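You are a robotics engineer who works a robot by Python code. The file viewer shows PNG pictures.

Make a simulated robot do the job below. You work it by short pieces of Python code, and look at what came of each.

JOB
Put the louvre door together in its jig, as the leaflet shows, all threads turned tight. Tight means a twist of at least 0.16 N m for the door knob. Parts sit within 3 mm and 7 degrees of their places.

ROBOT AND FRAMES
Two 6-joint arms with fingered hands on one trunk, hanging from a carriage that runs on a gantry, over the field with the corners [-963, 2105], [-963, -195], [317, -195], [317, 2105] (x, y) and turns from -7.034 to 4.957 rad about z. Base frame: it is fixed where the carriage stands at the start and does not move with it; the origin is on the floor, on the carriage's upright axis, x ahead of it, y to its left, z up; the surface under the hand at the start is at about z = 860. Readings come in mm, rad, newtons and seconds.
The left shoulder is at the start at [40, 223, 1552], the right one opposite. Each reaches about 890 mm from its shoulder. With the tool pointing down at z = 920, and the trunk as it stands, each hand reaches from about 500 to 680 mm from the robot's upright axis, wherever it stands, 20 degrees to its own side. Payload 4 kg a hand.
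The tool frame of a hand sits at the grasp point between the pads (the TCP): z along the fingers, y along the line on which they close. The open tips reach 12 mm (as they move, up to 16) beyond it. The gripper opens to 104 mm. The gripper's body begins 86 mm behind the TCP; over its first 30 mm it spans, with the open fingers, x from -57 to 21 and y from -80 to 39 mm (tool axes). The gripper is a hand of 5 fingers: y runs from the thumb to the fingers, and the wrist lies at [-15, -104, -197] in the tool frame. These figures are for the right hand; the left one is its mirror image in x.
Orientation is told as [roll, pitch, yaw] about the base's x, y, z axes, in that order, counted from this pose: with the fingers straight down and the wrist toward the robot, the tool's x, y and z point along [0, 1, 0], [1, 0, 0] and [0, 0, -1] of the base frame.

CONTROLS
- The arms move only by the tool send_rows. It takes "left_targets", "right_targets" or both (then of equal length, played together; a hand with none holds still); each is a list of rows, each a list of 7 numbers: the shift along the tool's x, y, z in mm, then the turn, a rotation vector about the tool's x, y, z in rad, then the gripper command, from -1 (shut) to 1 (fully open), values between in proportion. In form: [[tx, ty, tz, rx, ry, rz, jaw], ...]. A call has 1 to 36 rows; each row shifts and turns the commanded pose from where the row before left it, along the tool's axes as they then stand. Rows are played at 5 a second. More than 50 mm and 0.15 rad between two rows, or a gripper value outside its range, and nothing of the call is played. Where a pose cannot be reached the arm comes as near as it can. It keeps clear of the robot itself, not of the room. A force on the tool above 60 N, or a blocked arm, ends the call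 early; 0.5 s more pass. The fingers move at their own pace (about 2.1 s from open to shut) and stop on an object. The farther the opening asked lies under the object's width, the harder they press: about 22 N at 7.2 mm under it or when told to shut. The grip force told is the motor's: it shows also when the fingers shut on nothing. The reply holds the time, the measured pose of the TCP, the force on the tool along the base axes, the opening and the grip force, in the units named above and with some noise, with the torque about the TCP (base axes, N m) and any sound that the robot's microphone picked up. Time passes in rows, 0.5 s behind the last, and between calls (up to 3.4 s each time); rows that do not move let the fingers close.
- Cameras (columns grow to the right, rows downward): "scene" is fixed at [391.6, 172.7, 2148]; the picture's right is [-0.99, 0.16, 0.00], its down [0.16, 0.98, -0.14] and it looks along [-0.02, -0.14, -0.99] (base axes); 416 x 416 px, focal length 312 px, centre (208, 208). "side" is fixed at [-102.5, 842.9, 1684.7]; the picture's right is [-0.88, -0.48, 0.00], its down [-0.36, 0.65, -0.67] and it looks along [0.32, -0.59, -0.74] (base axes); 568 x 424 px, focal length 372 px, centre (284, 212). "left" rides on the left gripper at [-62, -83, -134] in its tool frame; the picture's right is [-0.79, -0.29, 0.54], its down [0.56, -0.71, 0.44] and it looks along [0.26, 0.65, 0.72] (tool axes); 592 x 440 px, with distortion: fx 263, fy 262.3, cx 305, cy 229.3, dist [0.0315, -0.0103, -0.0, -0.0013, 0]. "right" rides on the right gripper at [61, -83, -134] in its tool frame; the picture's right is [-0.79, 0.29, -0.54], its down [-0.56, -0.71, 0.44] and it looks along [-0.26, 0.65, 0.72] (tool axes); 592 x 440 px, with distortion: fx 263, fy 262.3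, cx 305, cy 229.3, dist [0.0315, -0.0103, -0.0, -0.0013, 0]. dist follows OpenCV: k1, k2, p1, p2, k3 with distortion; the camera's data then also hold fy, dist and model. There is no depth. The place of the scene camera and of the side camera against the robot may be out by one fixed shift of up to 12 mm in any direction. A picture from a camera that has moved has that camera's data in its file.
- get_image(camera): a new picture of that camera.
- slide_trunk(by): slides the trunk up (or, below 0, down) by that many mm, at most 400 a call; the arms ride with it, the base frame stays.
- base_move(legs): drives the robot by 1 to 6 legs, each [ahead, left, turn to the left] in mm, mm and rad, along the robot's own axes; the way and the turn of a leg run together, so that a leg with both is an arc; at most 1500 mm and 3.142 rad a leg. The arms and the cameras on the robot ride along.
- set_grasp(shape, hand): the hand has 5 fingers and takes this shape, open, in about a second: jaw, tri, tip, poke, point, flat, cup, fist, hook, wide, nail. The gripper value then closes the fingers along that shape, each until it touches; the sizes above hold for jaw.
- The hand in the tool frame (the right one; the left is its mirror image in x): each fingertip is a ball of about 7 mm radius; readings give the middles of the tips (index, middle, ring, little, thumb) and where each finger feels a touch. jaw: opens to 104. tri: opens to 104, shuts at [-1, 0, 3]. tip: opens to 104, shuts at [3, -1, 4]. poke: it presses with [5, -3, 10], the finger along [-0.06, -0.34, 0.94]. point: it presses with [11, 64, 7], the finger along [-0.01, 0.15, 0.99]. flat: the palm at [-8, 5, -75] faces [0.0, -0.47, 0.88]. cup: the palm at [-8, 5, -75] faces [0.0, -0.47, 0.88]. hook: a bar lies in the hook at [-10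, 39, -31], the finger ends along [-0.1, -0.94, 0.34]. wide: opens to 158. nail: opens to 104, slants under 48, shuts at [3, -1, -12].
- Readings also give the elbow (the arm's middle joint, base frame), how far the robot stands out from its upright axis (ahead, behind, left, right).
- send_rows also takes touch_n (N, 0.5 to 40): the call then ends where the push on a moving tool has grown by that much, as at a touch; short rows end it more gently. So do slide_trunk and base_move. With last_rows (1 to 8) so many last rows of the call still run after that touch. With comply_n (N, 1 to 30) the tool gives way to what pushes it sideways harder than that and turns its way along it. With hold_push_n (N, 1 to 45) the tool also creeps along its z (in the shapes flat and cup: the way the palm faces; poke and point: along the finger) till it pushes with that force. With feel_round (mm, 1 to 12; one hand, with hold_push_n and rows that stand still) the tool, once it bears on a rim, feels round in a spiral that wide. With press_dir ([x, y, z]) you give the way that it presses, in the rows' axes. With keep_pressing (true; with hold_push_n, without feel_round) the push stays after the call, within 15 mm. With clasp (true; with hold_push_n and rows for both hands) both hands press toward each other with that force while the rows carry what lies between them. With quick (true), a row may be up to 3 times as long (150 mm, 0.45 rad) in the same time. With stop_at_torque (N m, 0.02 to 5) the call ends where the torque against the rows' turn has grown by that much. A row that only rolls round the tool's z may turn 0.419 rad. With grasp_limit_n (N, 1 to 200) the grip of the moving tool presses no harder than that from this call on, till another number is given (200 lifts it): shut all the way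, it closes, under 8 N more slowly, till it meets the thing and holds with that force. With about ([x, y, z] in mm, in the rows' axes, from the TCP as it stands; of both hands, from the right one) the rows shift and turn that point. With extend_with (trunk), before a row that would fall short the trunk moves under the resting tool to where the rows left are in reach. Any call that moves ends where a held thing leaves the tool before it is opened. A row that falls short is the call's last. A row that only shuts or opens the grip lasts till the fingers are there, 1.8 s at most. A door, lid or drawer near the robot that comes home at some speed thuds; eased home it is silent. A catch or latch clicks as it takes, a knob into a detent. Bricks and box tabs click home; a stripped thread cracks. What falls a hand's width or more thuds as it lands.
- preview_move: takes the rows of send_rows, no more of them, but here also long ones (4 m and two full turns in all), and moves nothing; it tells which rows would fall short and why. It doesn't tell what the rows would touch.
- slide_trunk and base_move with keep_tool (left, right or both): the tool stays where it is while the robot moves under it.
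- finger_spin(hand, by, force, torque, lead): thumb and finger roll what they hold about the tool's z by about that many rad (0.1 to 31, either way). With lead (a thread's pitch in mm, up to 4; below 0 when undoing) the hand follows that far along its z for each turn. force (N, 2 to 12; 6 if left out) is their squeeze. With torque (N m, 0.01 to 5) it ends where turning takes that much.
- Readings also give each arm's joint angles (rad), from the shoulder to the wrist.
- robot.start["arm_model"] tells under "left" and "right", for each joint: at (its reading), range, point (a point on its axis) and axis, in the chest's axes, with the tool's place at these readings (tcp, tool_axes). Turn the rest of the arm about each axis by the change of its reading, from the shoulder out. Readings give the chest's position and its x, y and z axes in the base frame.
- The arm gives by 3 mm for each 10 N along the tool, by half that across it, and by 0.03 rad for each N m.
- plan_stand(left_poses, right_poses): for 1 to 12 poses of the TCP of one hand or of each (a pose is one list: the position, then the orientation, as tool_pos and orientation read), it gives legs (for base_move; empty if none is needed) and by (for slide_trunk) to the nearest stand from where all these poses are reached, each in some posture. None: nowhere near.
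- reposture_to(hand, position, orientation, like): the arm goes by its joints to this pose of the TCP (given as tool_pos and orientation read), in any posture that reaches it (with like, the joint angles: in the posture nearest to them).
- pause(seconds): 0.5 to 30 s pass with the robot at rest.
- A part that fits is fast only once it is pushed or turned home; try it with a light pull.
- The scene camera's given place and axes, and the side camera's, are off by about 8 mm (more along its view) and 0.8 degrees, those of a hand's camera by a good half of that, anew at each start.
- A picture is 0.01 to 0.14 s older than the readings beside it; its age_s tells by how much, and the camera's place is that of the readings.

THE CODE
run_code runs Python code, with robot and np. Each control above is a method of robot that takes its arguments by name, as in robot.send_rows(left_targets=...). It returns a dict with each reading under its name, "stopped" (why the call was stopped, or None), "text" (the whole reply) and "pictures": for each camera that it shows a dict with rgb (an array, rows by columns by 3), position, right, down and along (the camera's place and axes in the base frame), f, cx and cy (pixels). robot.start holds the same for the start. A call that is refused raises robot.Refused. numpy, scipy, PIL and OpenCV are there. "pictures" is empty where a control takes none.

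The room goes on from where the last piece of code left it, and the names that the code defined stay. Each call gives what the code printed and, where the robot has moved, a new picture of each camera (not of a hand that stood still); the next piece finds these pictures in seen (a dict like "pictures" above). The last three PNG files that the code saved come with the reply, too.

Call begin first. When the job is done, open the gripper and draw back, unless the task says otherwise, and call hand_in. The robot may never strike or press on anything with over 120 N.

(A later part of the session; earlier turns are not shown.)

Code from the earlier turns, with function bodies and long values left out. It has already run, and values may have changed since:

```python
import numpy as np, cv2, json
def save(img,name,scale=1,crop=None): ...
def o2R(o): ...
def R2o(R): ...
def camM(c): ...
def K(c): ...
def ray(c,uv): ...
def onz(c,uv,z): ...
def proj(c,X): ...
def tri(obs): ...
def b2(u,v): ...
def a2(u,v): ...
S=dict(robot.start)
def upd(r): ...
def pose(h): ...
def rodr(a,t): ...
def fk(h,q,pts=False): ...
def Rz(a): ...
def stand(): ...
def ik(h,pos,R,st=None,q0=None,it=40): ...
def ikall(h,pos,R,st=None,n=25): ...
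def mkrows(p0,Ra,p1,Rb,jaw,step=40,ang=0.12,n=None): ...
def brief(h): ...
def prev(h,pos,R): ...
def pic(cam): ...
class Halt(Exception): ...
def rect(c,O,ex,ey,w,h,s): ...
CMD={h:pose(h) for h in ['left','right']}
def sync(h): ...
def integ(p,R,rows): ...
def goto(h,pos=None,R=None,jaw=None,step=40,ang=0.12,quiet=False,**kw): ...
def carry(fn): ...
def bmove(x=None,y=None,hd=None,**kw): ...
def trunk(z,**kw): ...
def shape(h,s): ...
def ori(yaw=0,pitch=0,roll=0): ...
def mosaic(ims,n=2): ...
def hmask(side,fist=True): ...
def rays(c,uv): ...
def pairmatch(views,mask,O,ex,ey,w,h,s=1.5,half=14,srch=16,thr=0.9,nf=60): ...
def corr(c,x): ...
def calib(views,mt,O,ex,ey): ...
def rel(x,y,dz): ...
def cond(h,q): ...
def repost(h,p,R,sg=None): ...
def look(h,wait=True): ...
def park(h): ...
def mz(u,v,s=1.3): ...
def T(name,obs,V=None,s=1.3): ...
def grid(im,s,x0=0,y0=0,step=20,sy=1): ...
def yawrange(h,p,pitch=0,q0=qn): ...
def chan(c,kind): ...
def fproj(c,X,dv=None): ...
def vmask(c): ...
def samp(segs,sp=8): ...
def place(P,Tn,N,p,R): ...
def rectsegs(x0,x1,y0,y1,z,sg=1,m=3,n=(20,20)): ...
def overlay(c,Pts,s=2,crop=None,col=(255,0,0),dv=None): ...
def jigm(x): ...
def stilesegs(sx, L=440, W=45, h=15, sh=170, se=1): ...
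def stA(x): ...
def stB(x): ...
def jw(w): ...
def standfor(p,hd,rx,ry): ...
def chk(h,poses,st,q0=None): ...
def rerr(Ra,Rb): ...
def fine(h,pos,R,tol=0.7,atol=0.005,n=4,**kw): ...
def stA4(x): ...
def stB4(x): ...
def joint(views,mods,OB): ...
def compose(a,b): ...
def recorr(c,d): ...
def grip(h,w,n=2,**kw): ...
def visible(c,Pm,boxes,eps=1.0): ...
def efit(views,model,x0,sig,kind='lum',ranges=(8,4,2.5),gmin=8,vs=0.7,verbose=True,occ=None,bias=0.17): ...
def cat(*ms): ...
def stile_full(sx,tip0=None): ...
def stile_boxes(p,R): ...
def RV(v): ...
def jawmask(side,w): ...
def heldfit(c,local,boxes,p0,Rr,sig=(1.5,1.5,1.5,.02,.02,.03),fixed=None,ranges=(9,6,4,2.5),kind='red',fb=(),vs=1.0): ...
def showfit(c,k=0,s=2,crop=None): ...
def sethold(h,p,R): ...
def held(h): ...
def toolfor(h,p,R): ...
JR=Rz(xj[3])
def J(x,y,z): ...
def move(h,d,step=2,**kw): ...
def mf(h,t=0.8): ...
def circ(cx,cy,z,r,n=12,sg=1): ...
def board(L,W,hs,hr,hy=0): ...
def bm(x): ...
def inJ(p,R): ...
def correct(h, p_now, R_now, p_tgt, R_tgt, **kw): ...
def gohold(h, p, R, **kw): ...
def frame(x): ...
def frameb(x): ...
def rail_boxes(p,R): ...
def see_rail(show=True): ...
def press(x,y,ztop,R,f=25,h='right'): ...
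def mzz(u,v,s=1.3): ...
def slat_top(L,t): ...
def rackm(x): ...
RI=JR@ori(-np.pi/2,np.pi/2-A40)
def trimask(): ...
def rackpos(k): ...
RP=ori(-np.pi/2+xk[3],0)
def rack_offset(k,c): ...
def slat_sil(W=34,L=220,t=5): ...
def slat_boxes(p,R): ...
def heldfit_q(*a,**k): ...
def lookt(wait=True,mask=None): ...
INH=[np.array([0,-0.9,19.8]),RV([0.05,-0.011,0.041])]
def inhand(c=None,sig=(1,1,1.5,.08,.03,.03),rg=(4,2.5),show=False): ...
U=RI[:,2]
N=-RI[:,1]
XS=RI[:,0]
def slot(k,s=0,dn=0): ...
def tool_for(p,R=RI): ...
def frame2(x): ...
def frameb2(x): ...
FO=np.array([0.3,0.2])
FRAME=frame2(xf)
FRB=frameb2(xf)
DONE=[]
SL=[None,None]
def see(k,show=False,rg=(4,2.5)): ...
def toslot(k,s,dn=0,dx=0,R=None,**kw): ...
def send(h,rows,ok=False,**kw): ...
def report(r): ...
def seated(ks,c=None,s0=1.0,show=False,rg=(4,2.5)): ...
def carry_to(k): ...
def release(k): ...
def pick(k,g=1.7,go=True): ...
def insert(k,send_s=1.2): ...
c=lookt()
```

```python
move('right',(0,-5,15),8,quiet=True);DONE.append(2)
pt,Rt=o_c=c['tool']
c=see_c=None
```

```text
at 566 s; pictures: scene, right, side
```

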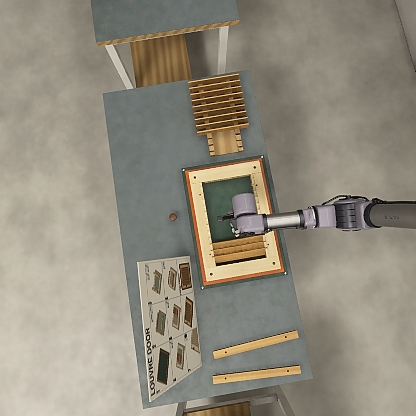

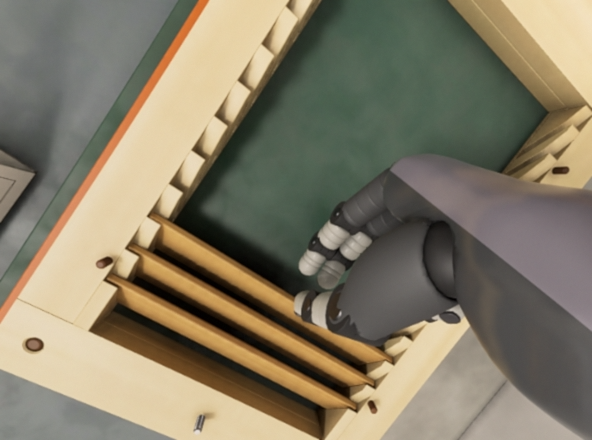

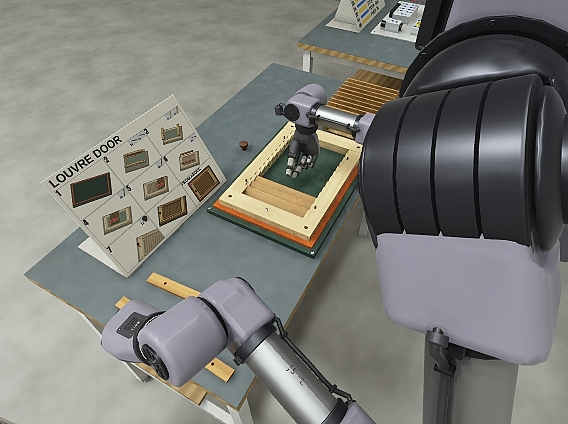

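```python
send('right',[[0,0,0,0,0,0,jw(3)]]*2)
c=lookt();pt,Rt=c['tool'];print(S['right_fingertips'])
im=grid(rect(c,pt+Rt@[8,-30,-80],Rt[:,1],Rt[:,2],110,100,8),8,-30,-80,step=10)
for y in range(-30,81,10):
    for z in range(-80,21,10): cv2.circle(im,((y+30)*8,(z+80)*8),2,(0,255,255),-1)
save(im,'a.png')
```

```text
[[5.9, 9.1, 3.6], [-9.9, 8.2, 3.6], [-25.8, -6.7, -55.5], [-41.9, -10.5, -62.9], [-0.3, -8.8, 3.4]]
at 568 s; pictures: scene, right, side, a.png
```

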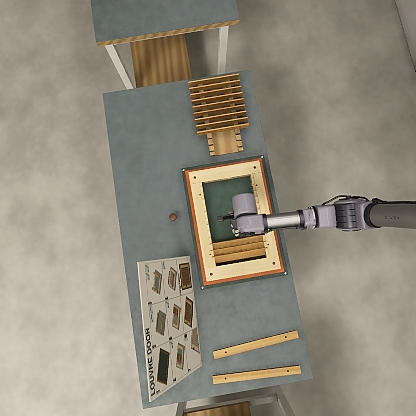

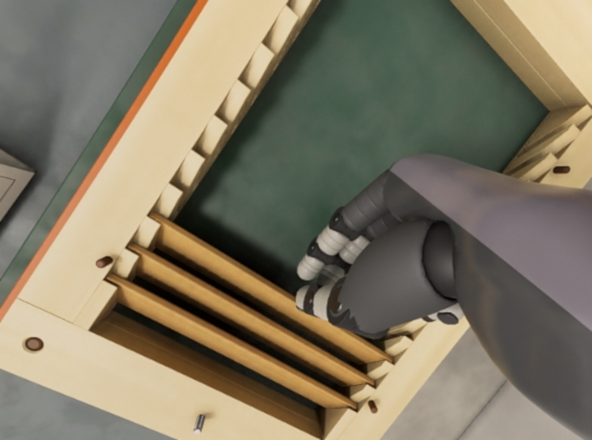

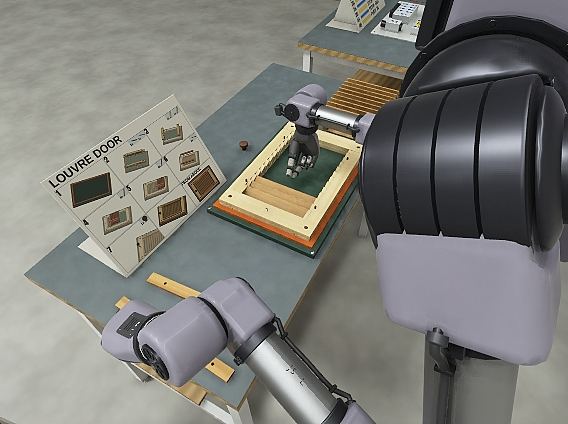

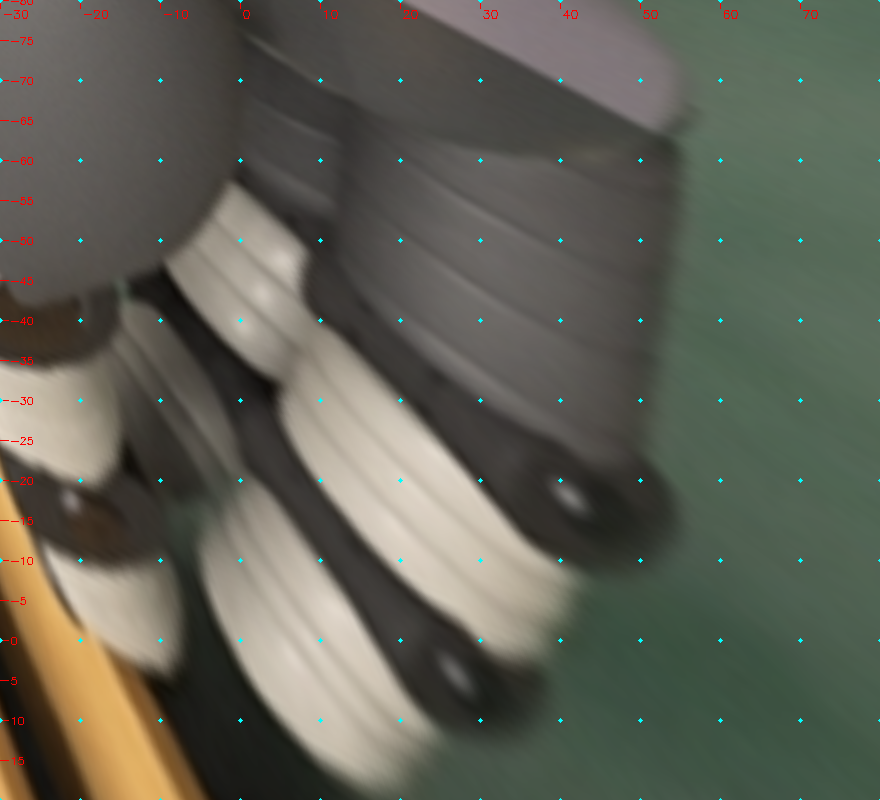

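```python
def release(k,w=10):
    send('right',[[0,0,0,0,0,0,jw(w)]]*2)
    move('right',-6*U+[0,0,2],4,quiet=True);move('right',(0,-5,15),8,quiet=True)
    DONE.append(k);r=seated([k],show=True)[0]
    if r[3]<15 or min(r[1:3])<-1.2 or max(r[1:3])>3.5: raise Halt('not seated')
for k in (3,4,5):
    pick(k);carry_to(k);insert(k,-13);release(k)
```

```text
base [-173.6, 1.9, -0.026]
rack offset [ 0.06  0.3  -0.46] n 23 med 0.12
  at depth [246.6, -331.6, 902.0] [-0.7, -0.5, 1.5] 8.2
base [-171.6, 394.9, -0.024]
slat 3: x 4.3 s -52.8 n 8.2 rot [0.018, 0.021, -0.011] | hand [-0.4, -0.2, 18.6] [0.052, 0.021, 0.021] | n 54/133 med 0.10/0.14 dv [0.9, 0.5, 0.5] F [0.09, -0.1, -0.27]
slat 3: x 4.3 s -52.8 n 8.2 rot [0.018, 0.021, -0.011] | hand [-0.4, -0.2, 18.7] [0.052, 0.021, 0.021] | n 55/133 med 0.09/0.14 dv [0.9, 0.5, 0.5] F [-0.15, -0.3, -0.41]
slat 3: x 0.2 s -44.5 n 0.3 rot [0.003, -0.004, 0.037] | hand [-0.3, -0.4, 18.5] [0.056, 0.015, 0.058] | n 56/103 med 0.08/0.11 dv [0.6, -0.1, -0.1] F [-0.08, 0.19, -0.33]
slat 3: x -0.6 s -42.6 n 0.1 rot [0.003, -0.008, 0.003] | hand [-0.2, -0.1, 18.8] [0.056, 0.007, 0.061] | n 56/103 med 0.06/0.11 dv [0.2, -0.1, -0.6] F [0.26, -0.21, -0.07]
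slat 3: x 0.1 s -42.9 n -1.1 rot [0.001, -0.005, -0.004] | hand [-0.2, -0.0, 18.9] [0.055, 0.007, 0.061] | n 56/103 med 0.07/0.13 dv [0.5, -0.2, -0.4] F [0.1, 0.16, -0.39]
slat 3: x 0.2 s -33.5 n 0.4 rot [0.014, -0.001, -0.009] | hand [-0.2, 0.0, 19.0] [0.067, 0.004, 0.05] | n 56/93 med 0.07/0.11 dv [0.1, 0.4, -0.1] F [-0.06, 0.38, -0.02]
slat 3: x 0.2 s -17.9 n -0.4 rot [0.007, 0.005, -0.003] | hand [-0.3, -0.1, 18.8] [0.078, 0.007, 0.048] | n 52/80 med 0.09/0.11 dv [0.1, 0.0, 0.4] F [-1.8, -0.4, -0.08]
  end False [0.7, 0.1, -0.6]
seated (k, s far, s near, n): [(3.0, 1.4, 1.1, 25.0)]
base [-171.1, -13.2, -0.02]
rack offset [-0.86  0.26 -0.62] n 23 med 0.16
  at depth [245.1, -359.0, 901.9] [-0.6, -0.1, 3.2] 8.5
base [-169.1, 366.3, -0.015]
slat 4: x 1.9 s -55.0 n 10.5 rot [0.004, -0.004, -0.012] | hand [-1.2, 0.4, 18.8] [0.034, -0.005, 0.027] | n 54/135 med 0.11/0.13 dv [0.6, 0.1, -0.4] F [-0.19, -0.08, -0.16]
slat 4: x 1.8 s -55.2 n 10.6 rot [0.002, -0.0, -0.014] | hand [-1.3, 0.3, 18.6] [0.032, -0.001, 0.025] | n 55/135 med 0.10/0.13 dv [0.6, 0.1, -0.4] F [-0.02, -0.18, -0.35]
slat 4: x 0.4 s -43.2 n -0.4 rot [0.006, -0.004, -0.0] | hand [-1.1, 0.5, 18.8] [0.035, -0.007, 0.027] | n 55/102 med 0.07/0.19 dv [0.9, -1.0, -1.1] F [0.22, -0.1, 0.05]
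slat 4: x -0.3 s -42.9 n -0.6 rot [-0.003, -0.0, 0.008] | hand [-1.0, 0.5, 18.8] [0.035, -0.008, 0.028] | n 55/103 med 0.06/0.17 dv [0.7, -0.3, -0.0] F [-0.08, 0.16, -0.31]
slat 4: x -0.3 s -43.3 n 0.1 rot [-0.005, -0.002, -0.004] | hand [-1.0, 0.6, 19.0] [0.035, -0.009, 0.028] | n 55/105 med 0.07/0.14 dv [0.3, 0.4, -0.6] F [0.08, -0.44, -0.5]
slat 4: x -0.2 s -42.5 n -0.6 rot [-0.003, 0.014, 0.0] | hand [-0.8, 0.5, 19.0] [0.028, -0.001, 0.027] | n 54/100 med 0.06/0.12 dv [-0.3, 0.3, -0.5] F [0.2, 0.01, -0.38]
slat 4: x 0.2 s -33.6 n -0.3 rot [0.002, -0.001, 0.005] | hand [-0.8, 0.4, 18.8] [0.032, -0.003, 0.03] | n 55/83 med 0.08/0.10 dv [0.4, -0.4, -1.2] F [-0.53, -0.23, -0.09]
slat 4: x -0.2 s -20.8 n -0.7 rot [0.011, 0.069, 0.002] | hand [0.5, 0.5, 18.8] [0.04, 0.074, 0.032] | n 52/81 med 0.09/0.15 dv [0.4, -0.3, -0.2] F [-4.52, -1.32, 0.76]
Traceback (most recent call last):
  File "code74", line 8, in <module>
    pick(k);carry_to(k);insert(k,-13);release(k)
                        ~~~~~~^^^^^^^
  File "code71", line 16, in insert
    if abs(o['rv'][1])>0.02 or abs(o['rv'][2])>0.02 or o['s']<s_-3: raise Halt('jam')
                                                                    ^^^^^^^^^^^^^^^^^
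Halt: jam
at 631 s; pictures: scene, right, left, side, a.png
```

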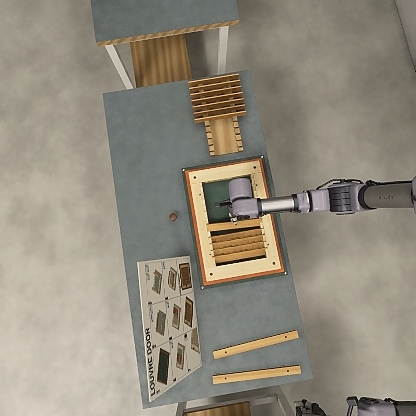

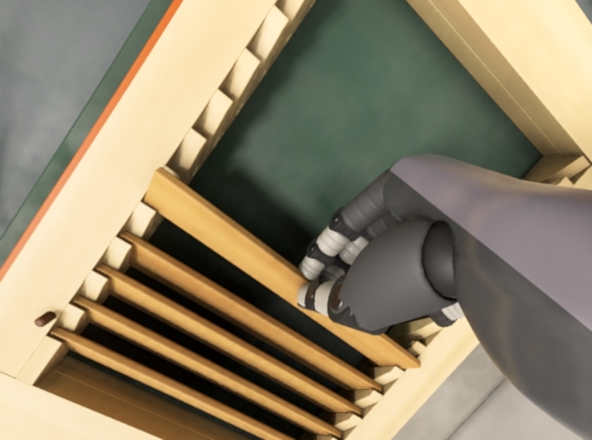

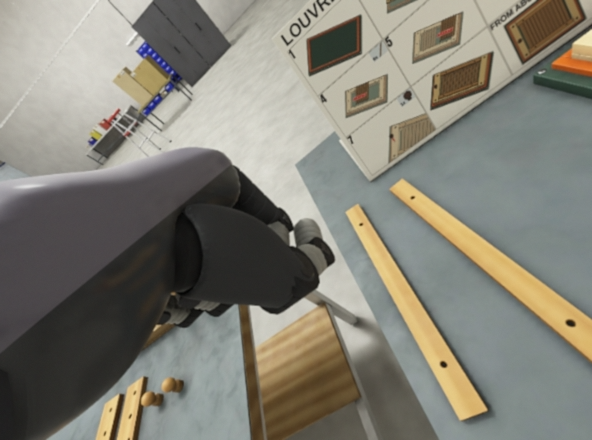

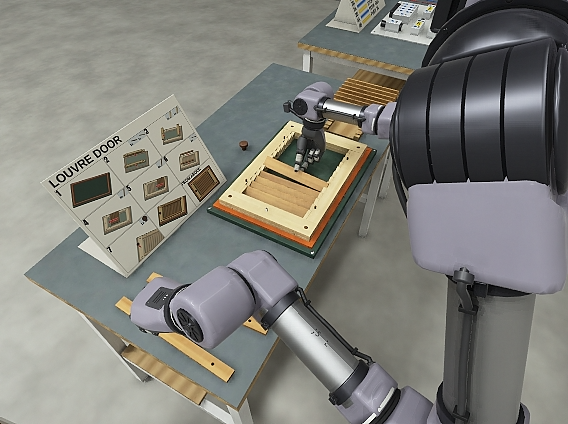

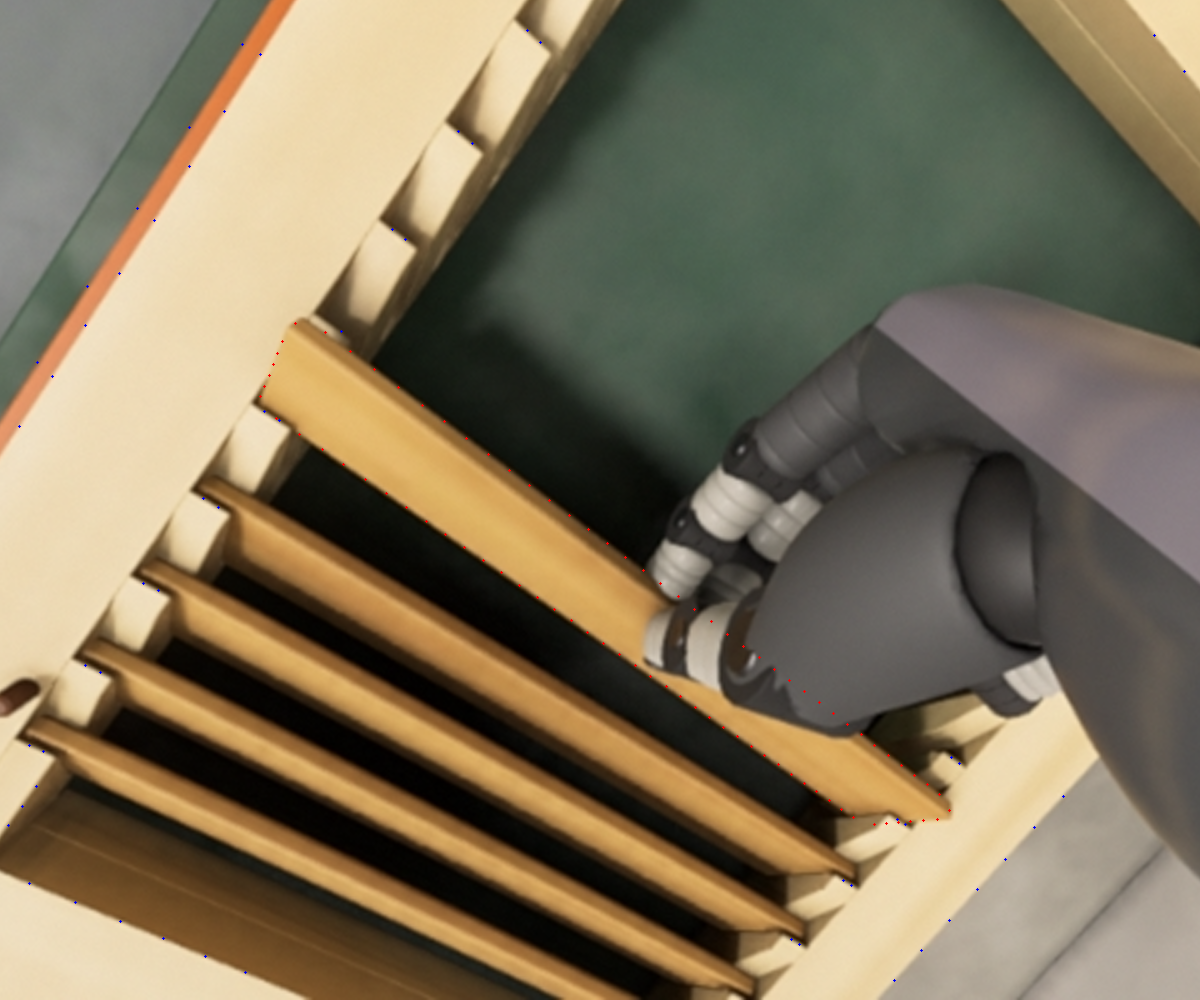

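```python
move('right',-1.2*XS-4*U,1,quiet=True);o=see(4)
```

```text
slat 4: x -0.5 s -23.1 n 0.2 rot [-0.005, 0.008, -0.006] | hand [-0.7, 0.3, 18.5] [0.024, 0.013, 0.026] | n 52/78 med 0.07/0.14 dv [0.5, -0.5, -1.0] F [-0.06, -0.14, -0.44]
at 632 s; pictures: scene, side
```

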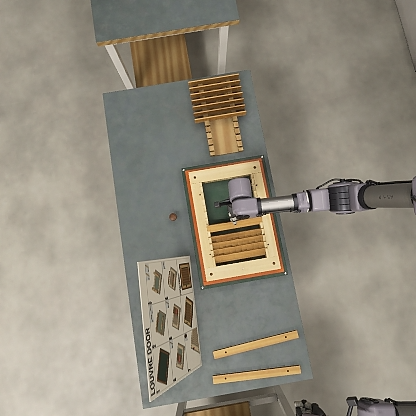

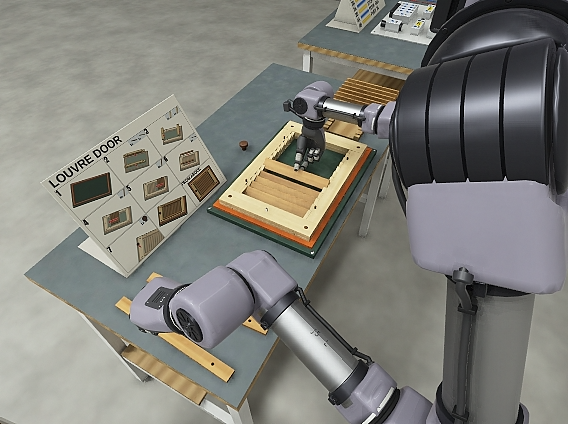

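```python
FO[0]=0.3
def insert(k,send_s=-16):
    toslot(k,-44,-0.3,step=6);o=see(k)
    for i in range(2):
        if abs(o['x'])<0.4 and abs(o['n']+0.3)<1 and np.abs(o['rv'][1:]).max()<0.009: break
        toslot(k,-43,-0.3,step=3);o=see(k)
    toslot(k,-33,-0.4,step=2.5,touch_n=6);o=see(k)
    for i in range(3):
        if abs(o['rv'][1])<0.014: break
        sg=1 if o['rv'][1]<0 else -1
        toslot(k,o['s'],o['n'],dx=o['x']+0.8*sg,R=SL[1],step=0.7);o=see(k)
    if abs(o['rv'][1])>0.014: raise Halt('end caught')
    for i in range(3):
        toslot(k,send_s,-0.2,dx=o['x']*0.7,step=2.5,touch_n=6);o=see(k,True);fx=S['right_mean force'][0]
        if abs(o['rv'][1])<0.025 and abs(o['rv'][2])<0.02 and o['s']>send_s-3: break
        move('right',np.clip(fx*0.28,-1.5,1.5)*XS-4*U,1,quiet=True);o=see(k)
    else: raise Halt('jam')
    return o
toslot(4,-15,-0.2,dx=-0.3,step=2.5,touch_n=6);see(4);release(4)
k=5;pick(k);carry_to(k);insert(k);release(k)
```

```text
slat 4: x -0.8 s -15.4 n 0.5 rot [-0.005, 0.002, -0.006] | hand [-0.8, 0.1, 18.1] [0.022, 0.013, 0.02] | n 49/70 med 0.11/0.14 dv [0.3, -1.2, -1.2] F [0.05, -0.26, -0.64]
seated (k, s far, s near, n): [(4.0, 1.1, 1.0, 25.0)]
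base [-177.1, -50.1, -0.021]
rack offset [ 0.24 -0.25  0.09] n 26 med 0.08
  at depth [247.1, -388.0, 901.5] [-0.7, -0.8, 4.8] 8.3
base [-165.1, 339.0, -0.017]
slat 5: x 2.3 s -56.3 n 12.6 rot [0.033, 0.016, -0.008] | hand [-1.3, 0.1, 18.4] [0.061, 0.012, 0.038] | n 54/125 med 0.15/0.10 dv [0.4, -0.1, -1.9] F [-0.39, -0.22, -0.02]
slat 5: x 2.3 s -56.4 n 12.6 rot [0.034, 0.016, -0.009] | hand [-1.3, 0.1, 18.3] [0.061, 0.012, 0.038] | n 53/125 med 0.13/0.09 dv [0.4, -0.1, -1.9] F [-0.05, 0.26, -0.64]
slat 5: x 1.0 s -43.7 n -0.5 rot [-0.007, 0.004, 0.001] | hand [-1.3, 0.2, 18.9] [0.058, 0.011, 0.036] | n 55/95 med 0.08/0.13 dv [0.5, -0.2, -0.6] F [0.13, 0.14, -0.01]
slat 5: x 0.0 s -42.4 n 0.5 rot [0.003, -0.005, -0.004] | hand [-1.2, 0.4, 18.9] [0.06, 0.007, 0.037] | n 53/96 med 0.08/0.11 dv [0.3, -0.8, -0.6] F [-0.27, -0.09, -0.25]
slat 5: x -0.2 s -32.3 n -1.0 rot [0.009, -0.003, 0.003] | hand [-1.2, 0.3, 18.8] [0.065, 0.009, 0.037] | n 55/86 med 0.08/0.13 dv [0.8, -0.5, -0.6] F [-0.12, -0.12, -0.44]
slat 5: x -0.7 s -17.0 n -0.1 rot [0.008, -0.0, -0.001] | hand [-1.2, 0.0, 18.4] [0.073, 0.012, 0.033] | n 49/80 med 0.12/0.16 dv [-0.8, -0.1, -0.3] F [-0.09, 0.41, -0.27]
seated (k, s far, s near, n): [(5.0, 1.0, 0.9, 25.0)]
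at 670 s; pictures: scene, right, left, side, a.png
```

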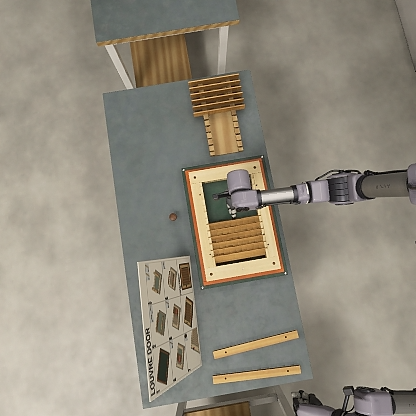

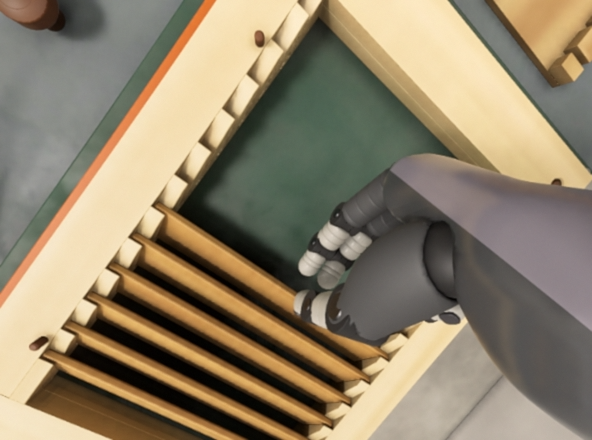

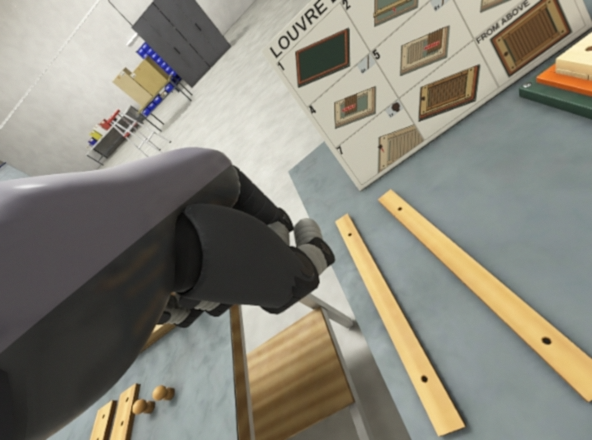

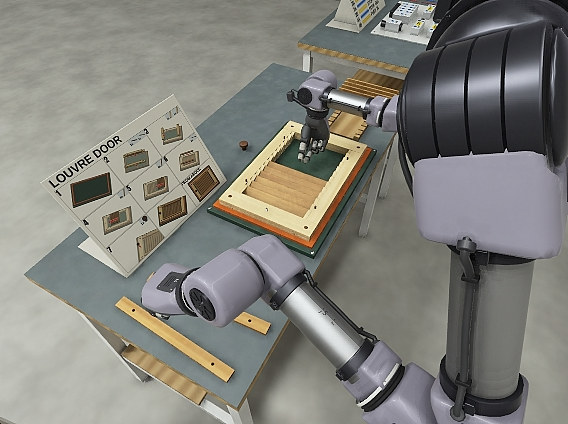

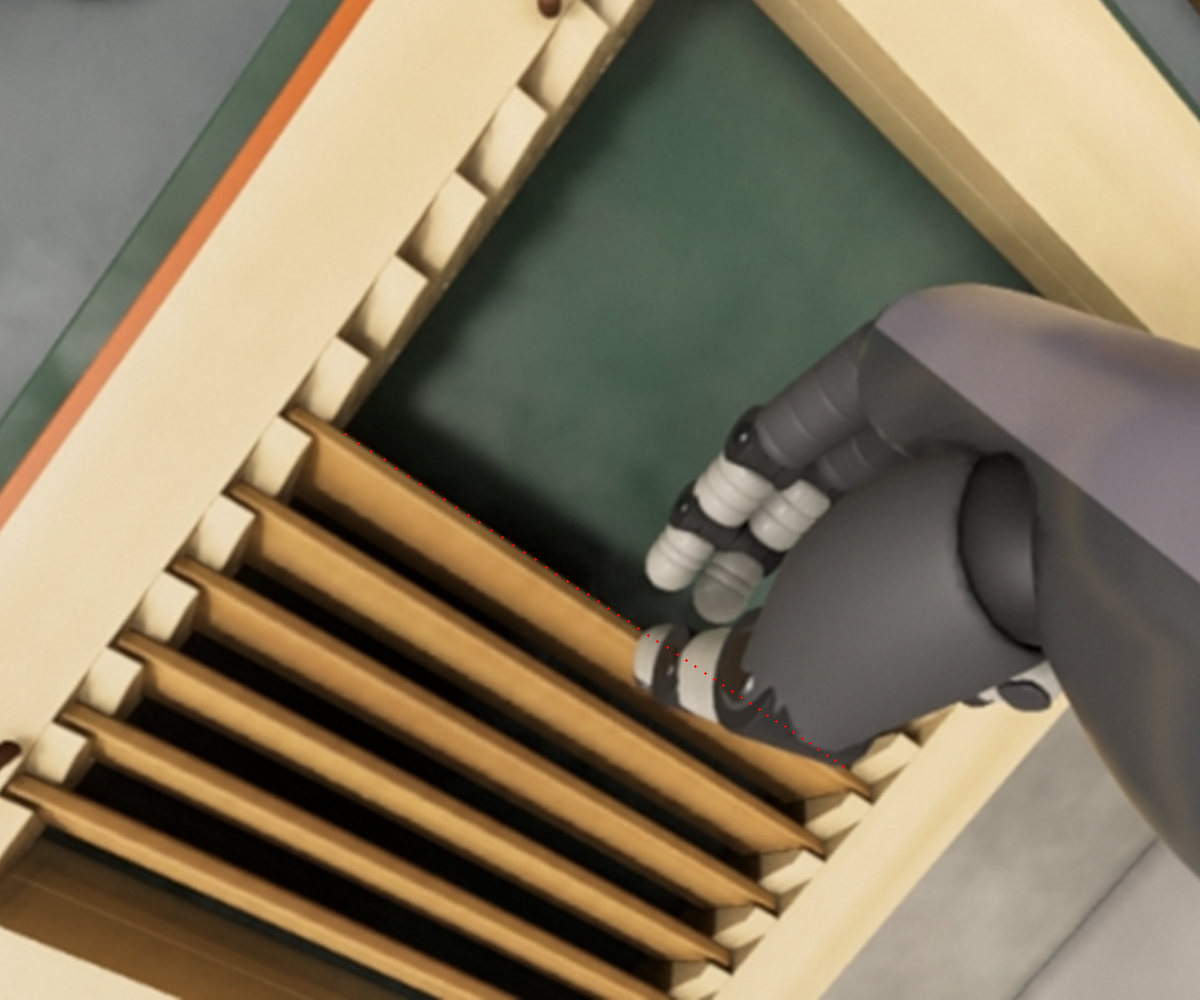

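```python
def tolead(k,sl,dn,th,dx=0,**kw):
    R=JR@ori(-np.pi/2,np.pi/2-np.radians(th));ctr=slot(k,sl,dn)-16*R[:,2];d=ctr-slot(k)
    return toslot(k,d@U,d@N,dx,R,**kw)
def seel(k,show=False):
    o=see(k,show);d=SL[0]+16*SL[1][:,2]-slot(k);o['sl']=d@U;o['nl']=d@N;o['xl']=d@XS
    ax=RI.T@SL[1][:,0];o['tilt']=-ax[2];o['yaw']=ax[1]
    print('      lead s %.1f n %.1f x %.1f angle %.1f tilt %.3f yaw %.3f'%(o['sl'],o['nl'],o['xl'],np.degrees(np.arcsin(-SL[1][2,2])),o['tilt'],o['yaw']));return o
def insert_steep(k,th=53,sl_end=-8.5):
    tolead(k,-27,0,th,step=6,ang=0.06);o=seel(k)
    for i in range(3):
        if abs(o['xl'])<0.4 and abs(o['nl'])<1 and max(abs(o['tilt']),abs(o['yaw']))<0.008: break
        tolead(k,-27,0,th,step=3);o=seel(k)
    tolead(k,-17,-0.4,th,step=2,touch_n=6);o=seel(k)
    for i in range(3):
        if abs(o['tilt'])<0.014: break
        move('right',(0.8 if o['tilt']<0 else -0.8)*XS,0.7,quiet=True);o=seel(k)
    if abs(o['tilt'])>0.014: raise Halt('end caught')
    tolead(k,sl_end,-0.5,th,dx=o['xl']*0.7,step=1.5,touch_n=6);o=seel(k,True)
    return o
k=6;pick(k);carry_to(k);insert_steep(k)
```

```text
base [-170.9, -68.2, -0.019]
rack offset [ 0.17 -0.39 -0.4 ] n 24 med 0.10
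  at depth [246.3, -417.4, 902.1] [0.1, 0.4, 2.3] 10.7
base [-171.4, 302.1, -0.024]
slat 6: x 1.9 s -60.3 n 12.6 rot [0.024, -0.003, 0.021] | hand [-0.8, -0.6, 18.5] [0.055, -0.007, 0.066] | n 54/86 med 0.08/0.29 dv [0.4, -0.6, -0.4] F [0.16, -0.29, -0.58]
slat 6: x 1.5 s -60.1 n 12.9 rot [0.023, -0.002, 0.019] | hand [-0.9, -0.6, 18.5] [0.054, -0.005, 0.065] | n 52/108 med 0.08/0.15 dv [0.0, -0.4, -0.4] F [-0.26, 0.42, -0.23]
slat 6: x 0.1 s -42.3 n 4.4 rot [-0.218, 0.02, -0.007] | hand [-0.9, -0.7, 18.5] [0.062, 0.01, 0.054] | n 56/96 med 0.09/0.21 dv [0.7, -0.7, -1.1] F [-0.29, 0.49, -0.06]
      lead s -26.7 n 1.0 x 0.4 angle 52.5 tilt 0.019 yaw -0.009
slat 6: x 0.2 s -42.7 n 4.1 rot [-0.224, 0.001, -0.001] | hand [-1.0, -0.8, 18.4] [0.062, 0.011, 0.053] | n 56/95 med 0.12/0.22 dv [-0.2, -0.3, -0.0] F [-0.15, 0.13, -0.46]
      lead s -27.1 n 0.6 x 0.2 angle 52.8 tilt 0.001 yaw -0.001
slat 6: x 0.4 s -31.1 n 3.4 rot [-0.225, -0.005, -0.008] | hand [-0.7, -0.7, 18.6] [0.071, 0.008, 0.045] | n 56/88 med 0.09/0.25 dv [-0.0, -0.2, 0.2] F [-0.42, 0.26, -0.08]
      lead s -15.5 n -0.2 x 0.3 angle 52.9 tilt -0.006 yaw -0.007
slat 6: x 0.2 s -25.6 n 3.5 rot [-0.234, 0.003, -0.006] | hand [-0.8, -0.9, 18.4] [0.061, 0.015, 0.046] | n 54/83 med 0.09/0.13 dv [0.4, 0.1, -0.6] F [-0.09, -0.29, -0.35]
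      lead s -10.0 n -0.2 x 0.2 angle 53.4 tilt 0.002 yaw -0.007
at 698 s; pictures: scene, right, left, side, a.png
```

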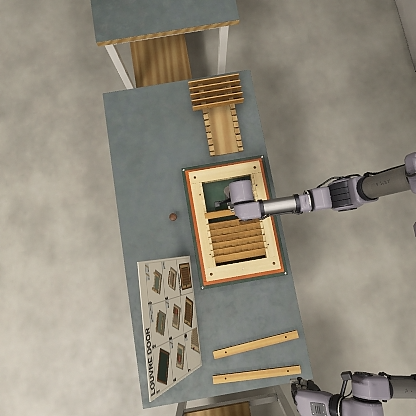

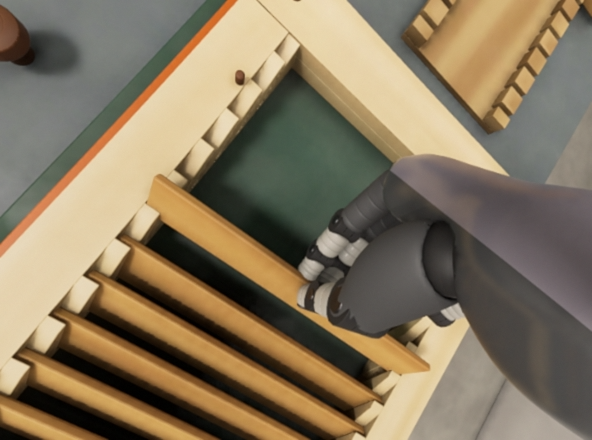

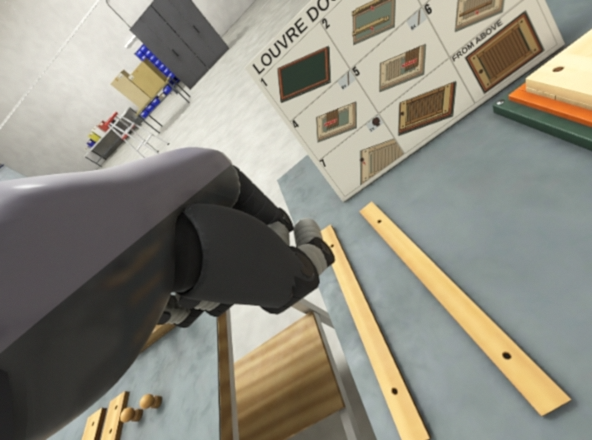

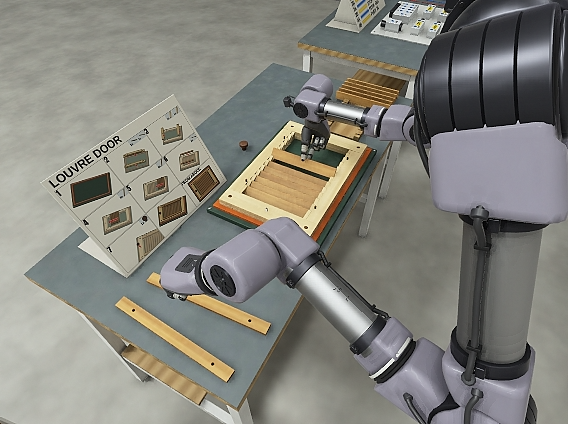

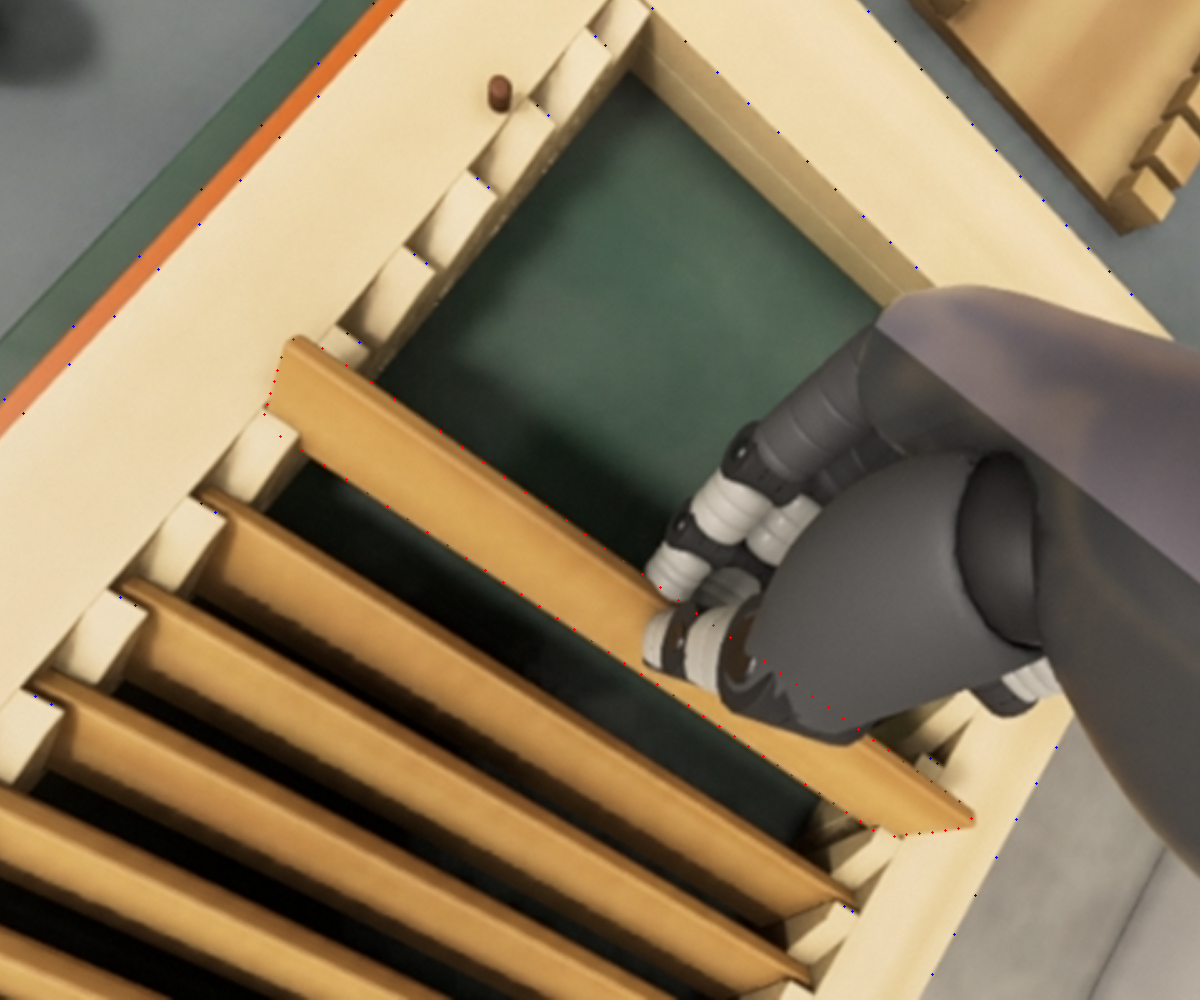

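```python
tolead(6,-8.5,-0.5,53,step=1.5,touch_n=6);o=seel(6)
send('right',[[0,0,0,0,0,0,jw(9)]]*2)
c=lookt();save(c,'b.png',2);seated([6],c)
```

```text
slat 6: x 0.1 s -23.7 n 2.8 rot [-0.209, 0.01, -0.007] | hand [-0.6, -1.1, 18.3] [0.077, 0.023, 0.036] | n 54/82 med 0.10/0.13 dv [0.3, 0.1, -0.3] F [0.33, -0.12, 0.65]
      lead s -8.1 n -0.5 x 0.3 angle 52.0 tilt 0.010 yaw -0.008
seated (k, s far, s near, n): [(6.0, 1.8, 2.1, 25.0)]
at 701 s; pictures: scene, right, side, b.png
```

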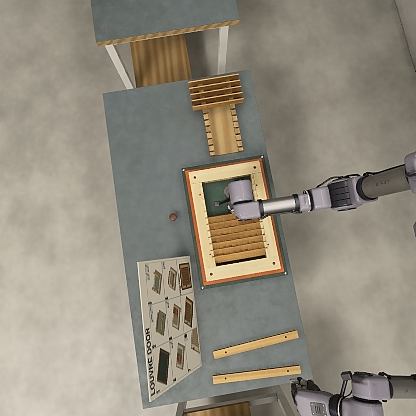

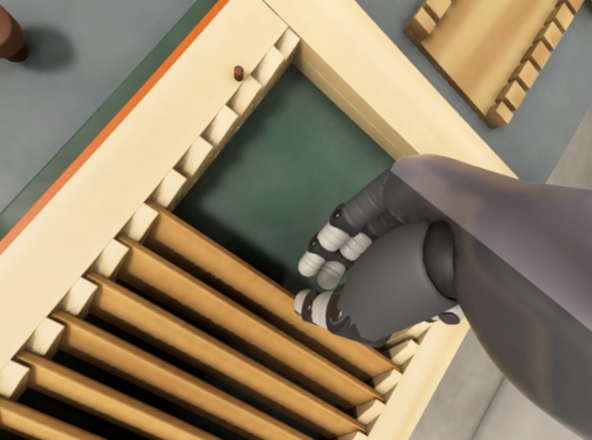

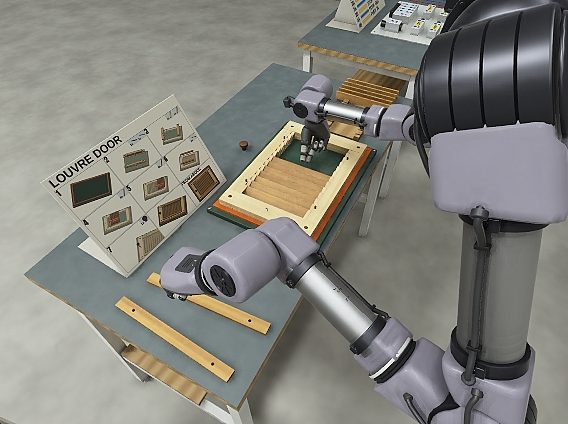

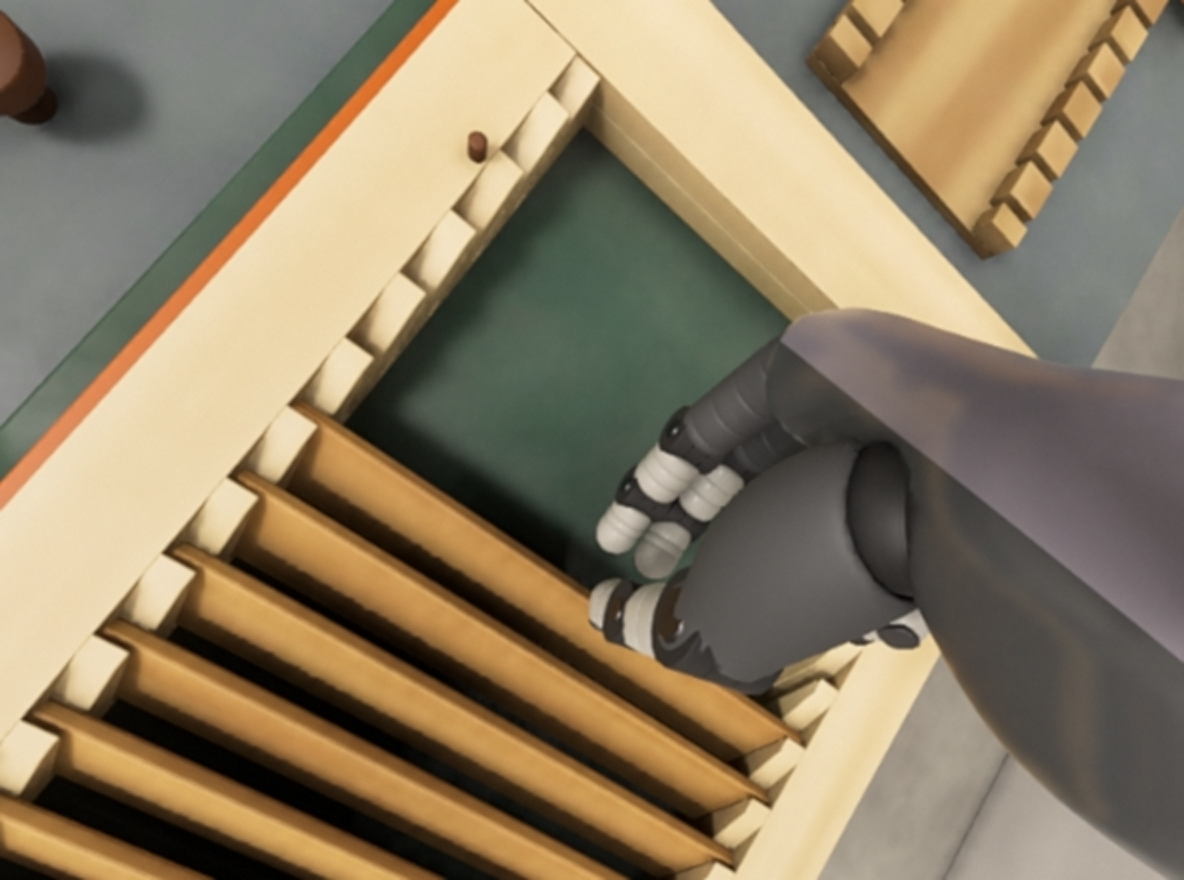

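```python
move('right',(0,-5,15),8,quiet=True);DONE.append(6)
def finish_steep(k,o):
    for i in range(2):
        if o['sl']>-9.3: break
        r=tolead(k,-8.3,-0.5,53,dx=o['xl']*0.7,step=1.2,touch_n=6);o=seel(k,True)
    if o['sl']<-10.3 or abs(o['tilt'])>0.02: raise Halt('not deep enough')
    release(k,9)
for k in (7,8):
    pick(k);carry_to(k);o=insert_steep(k);finish_steep(k,o)
```

```text
base [-173.6, -95.0, -0.021]
rack offset [-0.   -0.62 -0.47] n 23 med 0.18
  at depth [245.6, -443.4, 902.7] [0.2, 0.2, 2.1] 10.2
base [-162.3, 292.2, -0.022]
slat 7: x 4.5 s -61.0 n 11.6 rot [0.016, -0.003, -0.011] | hand [-0.2, -0.9, 18.9] [0.053, -0.005, 0.033] | n 50/121 med 0.09/0.25 dv [0.9, 0.6, 0.5] F [-0.03, 0.15, -0.61]
slat 7: x 4.7 s -60.7 n 11.4 rot [0.018, -0.006, -0.009] | hand [-0.0, -0.8, 19.2] [0.054, -0.008, 0.035] | n 52/121 med 0.08/0.28 dv [0.9, 0.6, 0.5] F [0.43, 0.02, -0.37]
slat 7: x 0.6 s -41.4 n 4.2 rot [-0.224, -0.008, 0.007] | hand [-0.4, -1.0, 19.2] [0.047, -0.017, 0.036] | n 56/100 med 0.06/0.22 dv [0.8, 0.2, -0.7] F [0.23, -0.08, -0.53]
      lead s -25.8 n 0.7 x 0.5 angle 52.8 tilt -0.008 yaw 0.008
slat 7: x -0.9 s -42.7 n 4.1 rot [-0.241, -0.012, -0.001] | hand [-0.8, -1.1, 19.1] [0.038, -0.031, 0.036] | n 55/100 med 0.09/0.20 dv [0.2, -0.6, -1.2] F [0.21, 0.02, -0.52]
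      lead s -27.2 n 0.3 x -1.0 angle 53.8 tilt -0.012 yaw 0.001
slat 7: x 0.0 s -42.6 n 3.0 rot [-0.222, 0.017, -0.009] | hand [-0.6, -1.1, 19.2] [0.044, -0.017, 0.028] | n 55/101 med 0.11/0.26 dv [1.1, 0.5, -0.1] F [0.08, -0.3, -0.27]
      lead s -27.0 n -0.5 x 0.3 angle 52.7 tilt 0.016 yaw -0.011
slat 7: x 0.3 s -42.4 n 4.2 rot [-0.229, -0.002, -0.002] | hand [-0.6, -1.1, 19.0] [0.044, -0.017, 0.028] | n 55/98 med 0.10/0.22 dv [0.5, 0.6, -0.7] F [-0.15, 0.16, -0.18]
      lead s -26.8 n 0.6 x 0.2 angle 53.1 tilt -0.002 yaw -0.002
slat 7: x 0.3 s -32.9 n 3.5 rot [-0.223, -0.002, -0.003] | hand [-0.4, -1.0, 19.2] [0.048, -0.016, 0.028] | n 55/99 med 0.08/0.27 dv [1.2, -1.0, -0.8] F [-0.18, 0.01, -0.05]
      lead s -17.3 n -0.1 x 0.2 angle 52.8 tilt -0.002 yaw -0.002
slat 7: x 0.3 s -23.9 n 3.1 rot [-0.233, 0.01, -0.005] | hand [-0.5, -0.9, 19.2] [0.039, -0.01, 0.018] | n 53/90 med 0.11/0.19 dv [0.4, -0.2, -0.4] F [-0.85, -0.78, -0.3]
      lead s -8.3 n -0.6 x 0.4 angle 53.3 tilt 0.010 yaw -0.007
seated (k, s far, s near, n): [(7.0, 1.0, 1.3, 26.0)]
base [-170.8, -125.2, -0.006]
rack offset [-0.07 -0.21 -0.42] n 26 med 0.15
  at depth [247.6, -473.5, 902.3] [0.4, 0.6, 3.8] 8.8
base [-160.0, 268.0, -0.01]
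slat 8: x 4.2 s -62.1 n 14.2 rot [0.018, 0.008, 0.011] | hand [-1.3, -1.0, 18.8] [0.049, 0.008, 0.044] | n 51/114 med 0.11/0.24 dv [0.3, -0.6, -0.3] F [0.09, 0.32, -0.07]
slat 8: x 4.0 s -62.1 n 14.2 rot [0.017, 0.009, 0.011] | hand [-1.4, -1.0, 18.8] [0.048, 0.009, 0.044] | n 52/114 med 0.11/0.24 dv [0.2, -0.5, -0.3] F [-0.3, 0.37, 0.03]
slat 8: x -1.0 s -41.3 n 5.5 rot [-0.225, 0.001, 0.002] | hand [-1.4, -1.0, 18.7] [0.048, 0.011, 0.047] | n 56/97 med 0.08/0.53 dv [0.1, -0.2, -1.0] F [0.28, -0.19, -0.18]
      lead s -25.7 n 1.9 x -1.0 angle 52.9 tilt 0.001 yaw 0.002
slat 8: x -0.4 s -42.8 n 3.2 rot [-0.232, 0.0, -0.023] | hand [-1.8, -1.2, 18.8] [0.042, 0.013, 0.022] | n 55/94 med 0.10/0.40 dv [-0.0, 0.3, -0.5] F [0.25, -0.06, -0.49]
      lead s -27.2 n -0.4 x -0.3 angle 53.3 tilt -0.002 yaw -0.023
slat 8: x 0.9 s -42.6 n 4.2 rot [-0.23, 0.002, 0.004] | hand [-1.6, -1.2, 18.8] [0.042, 0.015, 0.029] | n 56/95 med 0.09/0.48 dv [0.3, -0.5, -1.2] F [-0.06, 0.27, -0.22]
      lead s -27.1 n 0.5 x 0.9 angle 53.2 tilt 0.002 yaw 0.003
slat 8: x 0.6 s -42.5 n 3.0 rot [-0.222, -0.003, -0.003] | hand [-1.6, -1.3, 18.6] [0.043, 0.015, 0.029] | n 56/94 med 0.09/0.53 dv [0.3, -0.4, -0.7] F [0.03, 0.06, -0.47]
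      lead s -26.9 n -0.5 x 0.6 angle 52.7 tilt -0.003 yaw -0.003
slat 8: x -0.4 s -33.0 n 2.3 rot [-0.226, 0.002, 0.003] | hand [-1.4, -1.1, 18.9] [0.047, 0.016, 0.027] | n 56/98 med 0.07/0.41 dv [0.4, 0.5, -0.3] F [0.13, -0.54, -0.31]
      lead s -17.4 n -1.3 x -0.3 angle 53.0 tilt 0.002 yaw 0.002
slat 8: x -0.4 s -24.9 n 3.3 rot [-0.238, 0.005, -0.008] | hand [-1.6, -1.1, 18.7] [0.036, 0.02, 0.017] | n 53/95 med 0.10/0.34 dv [0.5, -0.0, 0.4] F [-0.4, -0.04, -0.4]
      lead s -9.4 n -0.4 x -0.3 angle 53.6 tilt 0.004 yaw -0.008
slat 8: x -0.4 s -24.2 n 3.5 rot [-0.249, 0.012, -0.008] | hand [-1.5, -0.8, 18.5] [0.012, 0.03, 0.014] | n 53/94 med 0.10/0.31 dv [0.1, -0.1, 0.0] F [-1.46, -1.78, 0.21]
      lead s -8.7 n -0.5 x -0.2 angle 54.3 tilt 0.010 yaw -0.009
seated (k, s far, s near, n): [(8.0, 0.9, 1.1, 26.0)]
at 770 s; pictures: scene, right, left, side, a.png
```

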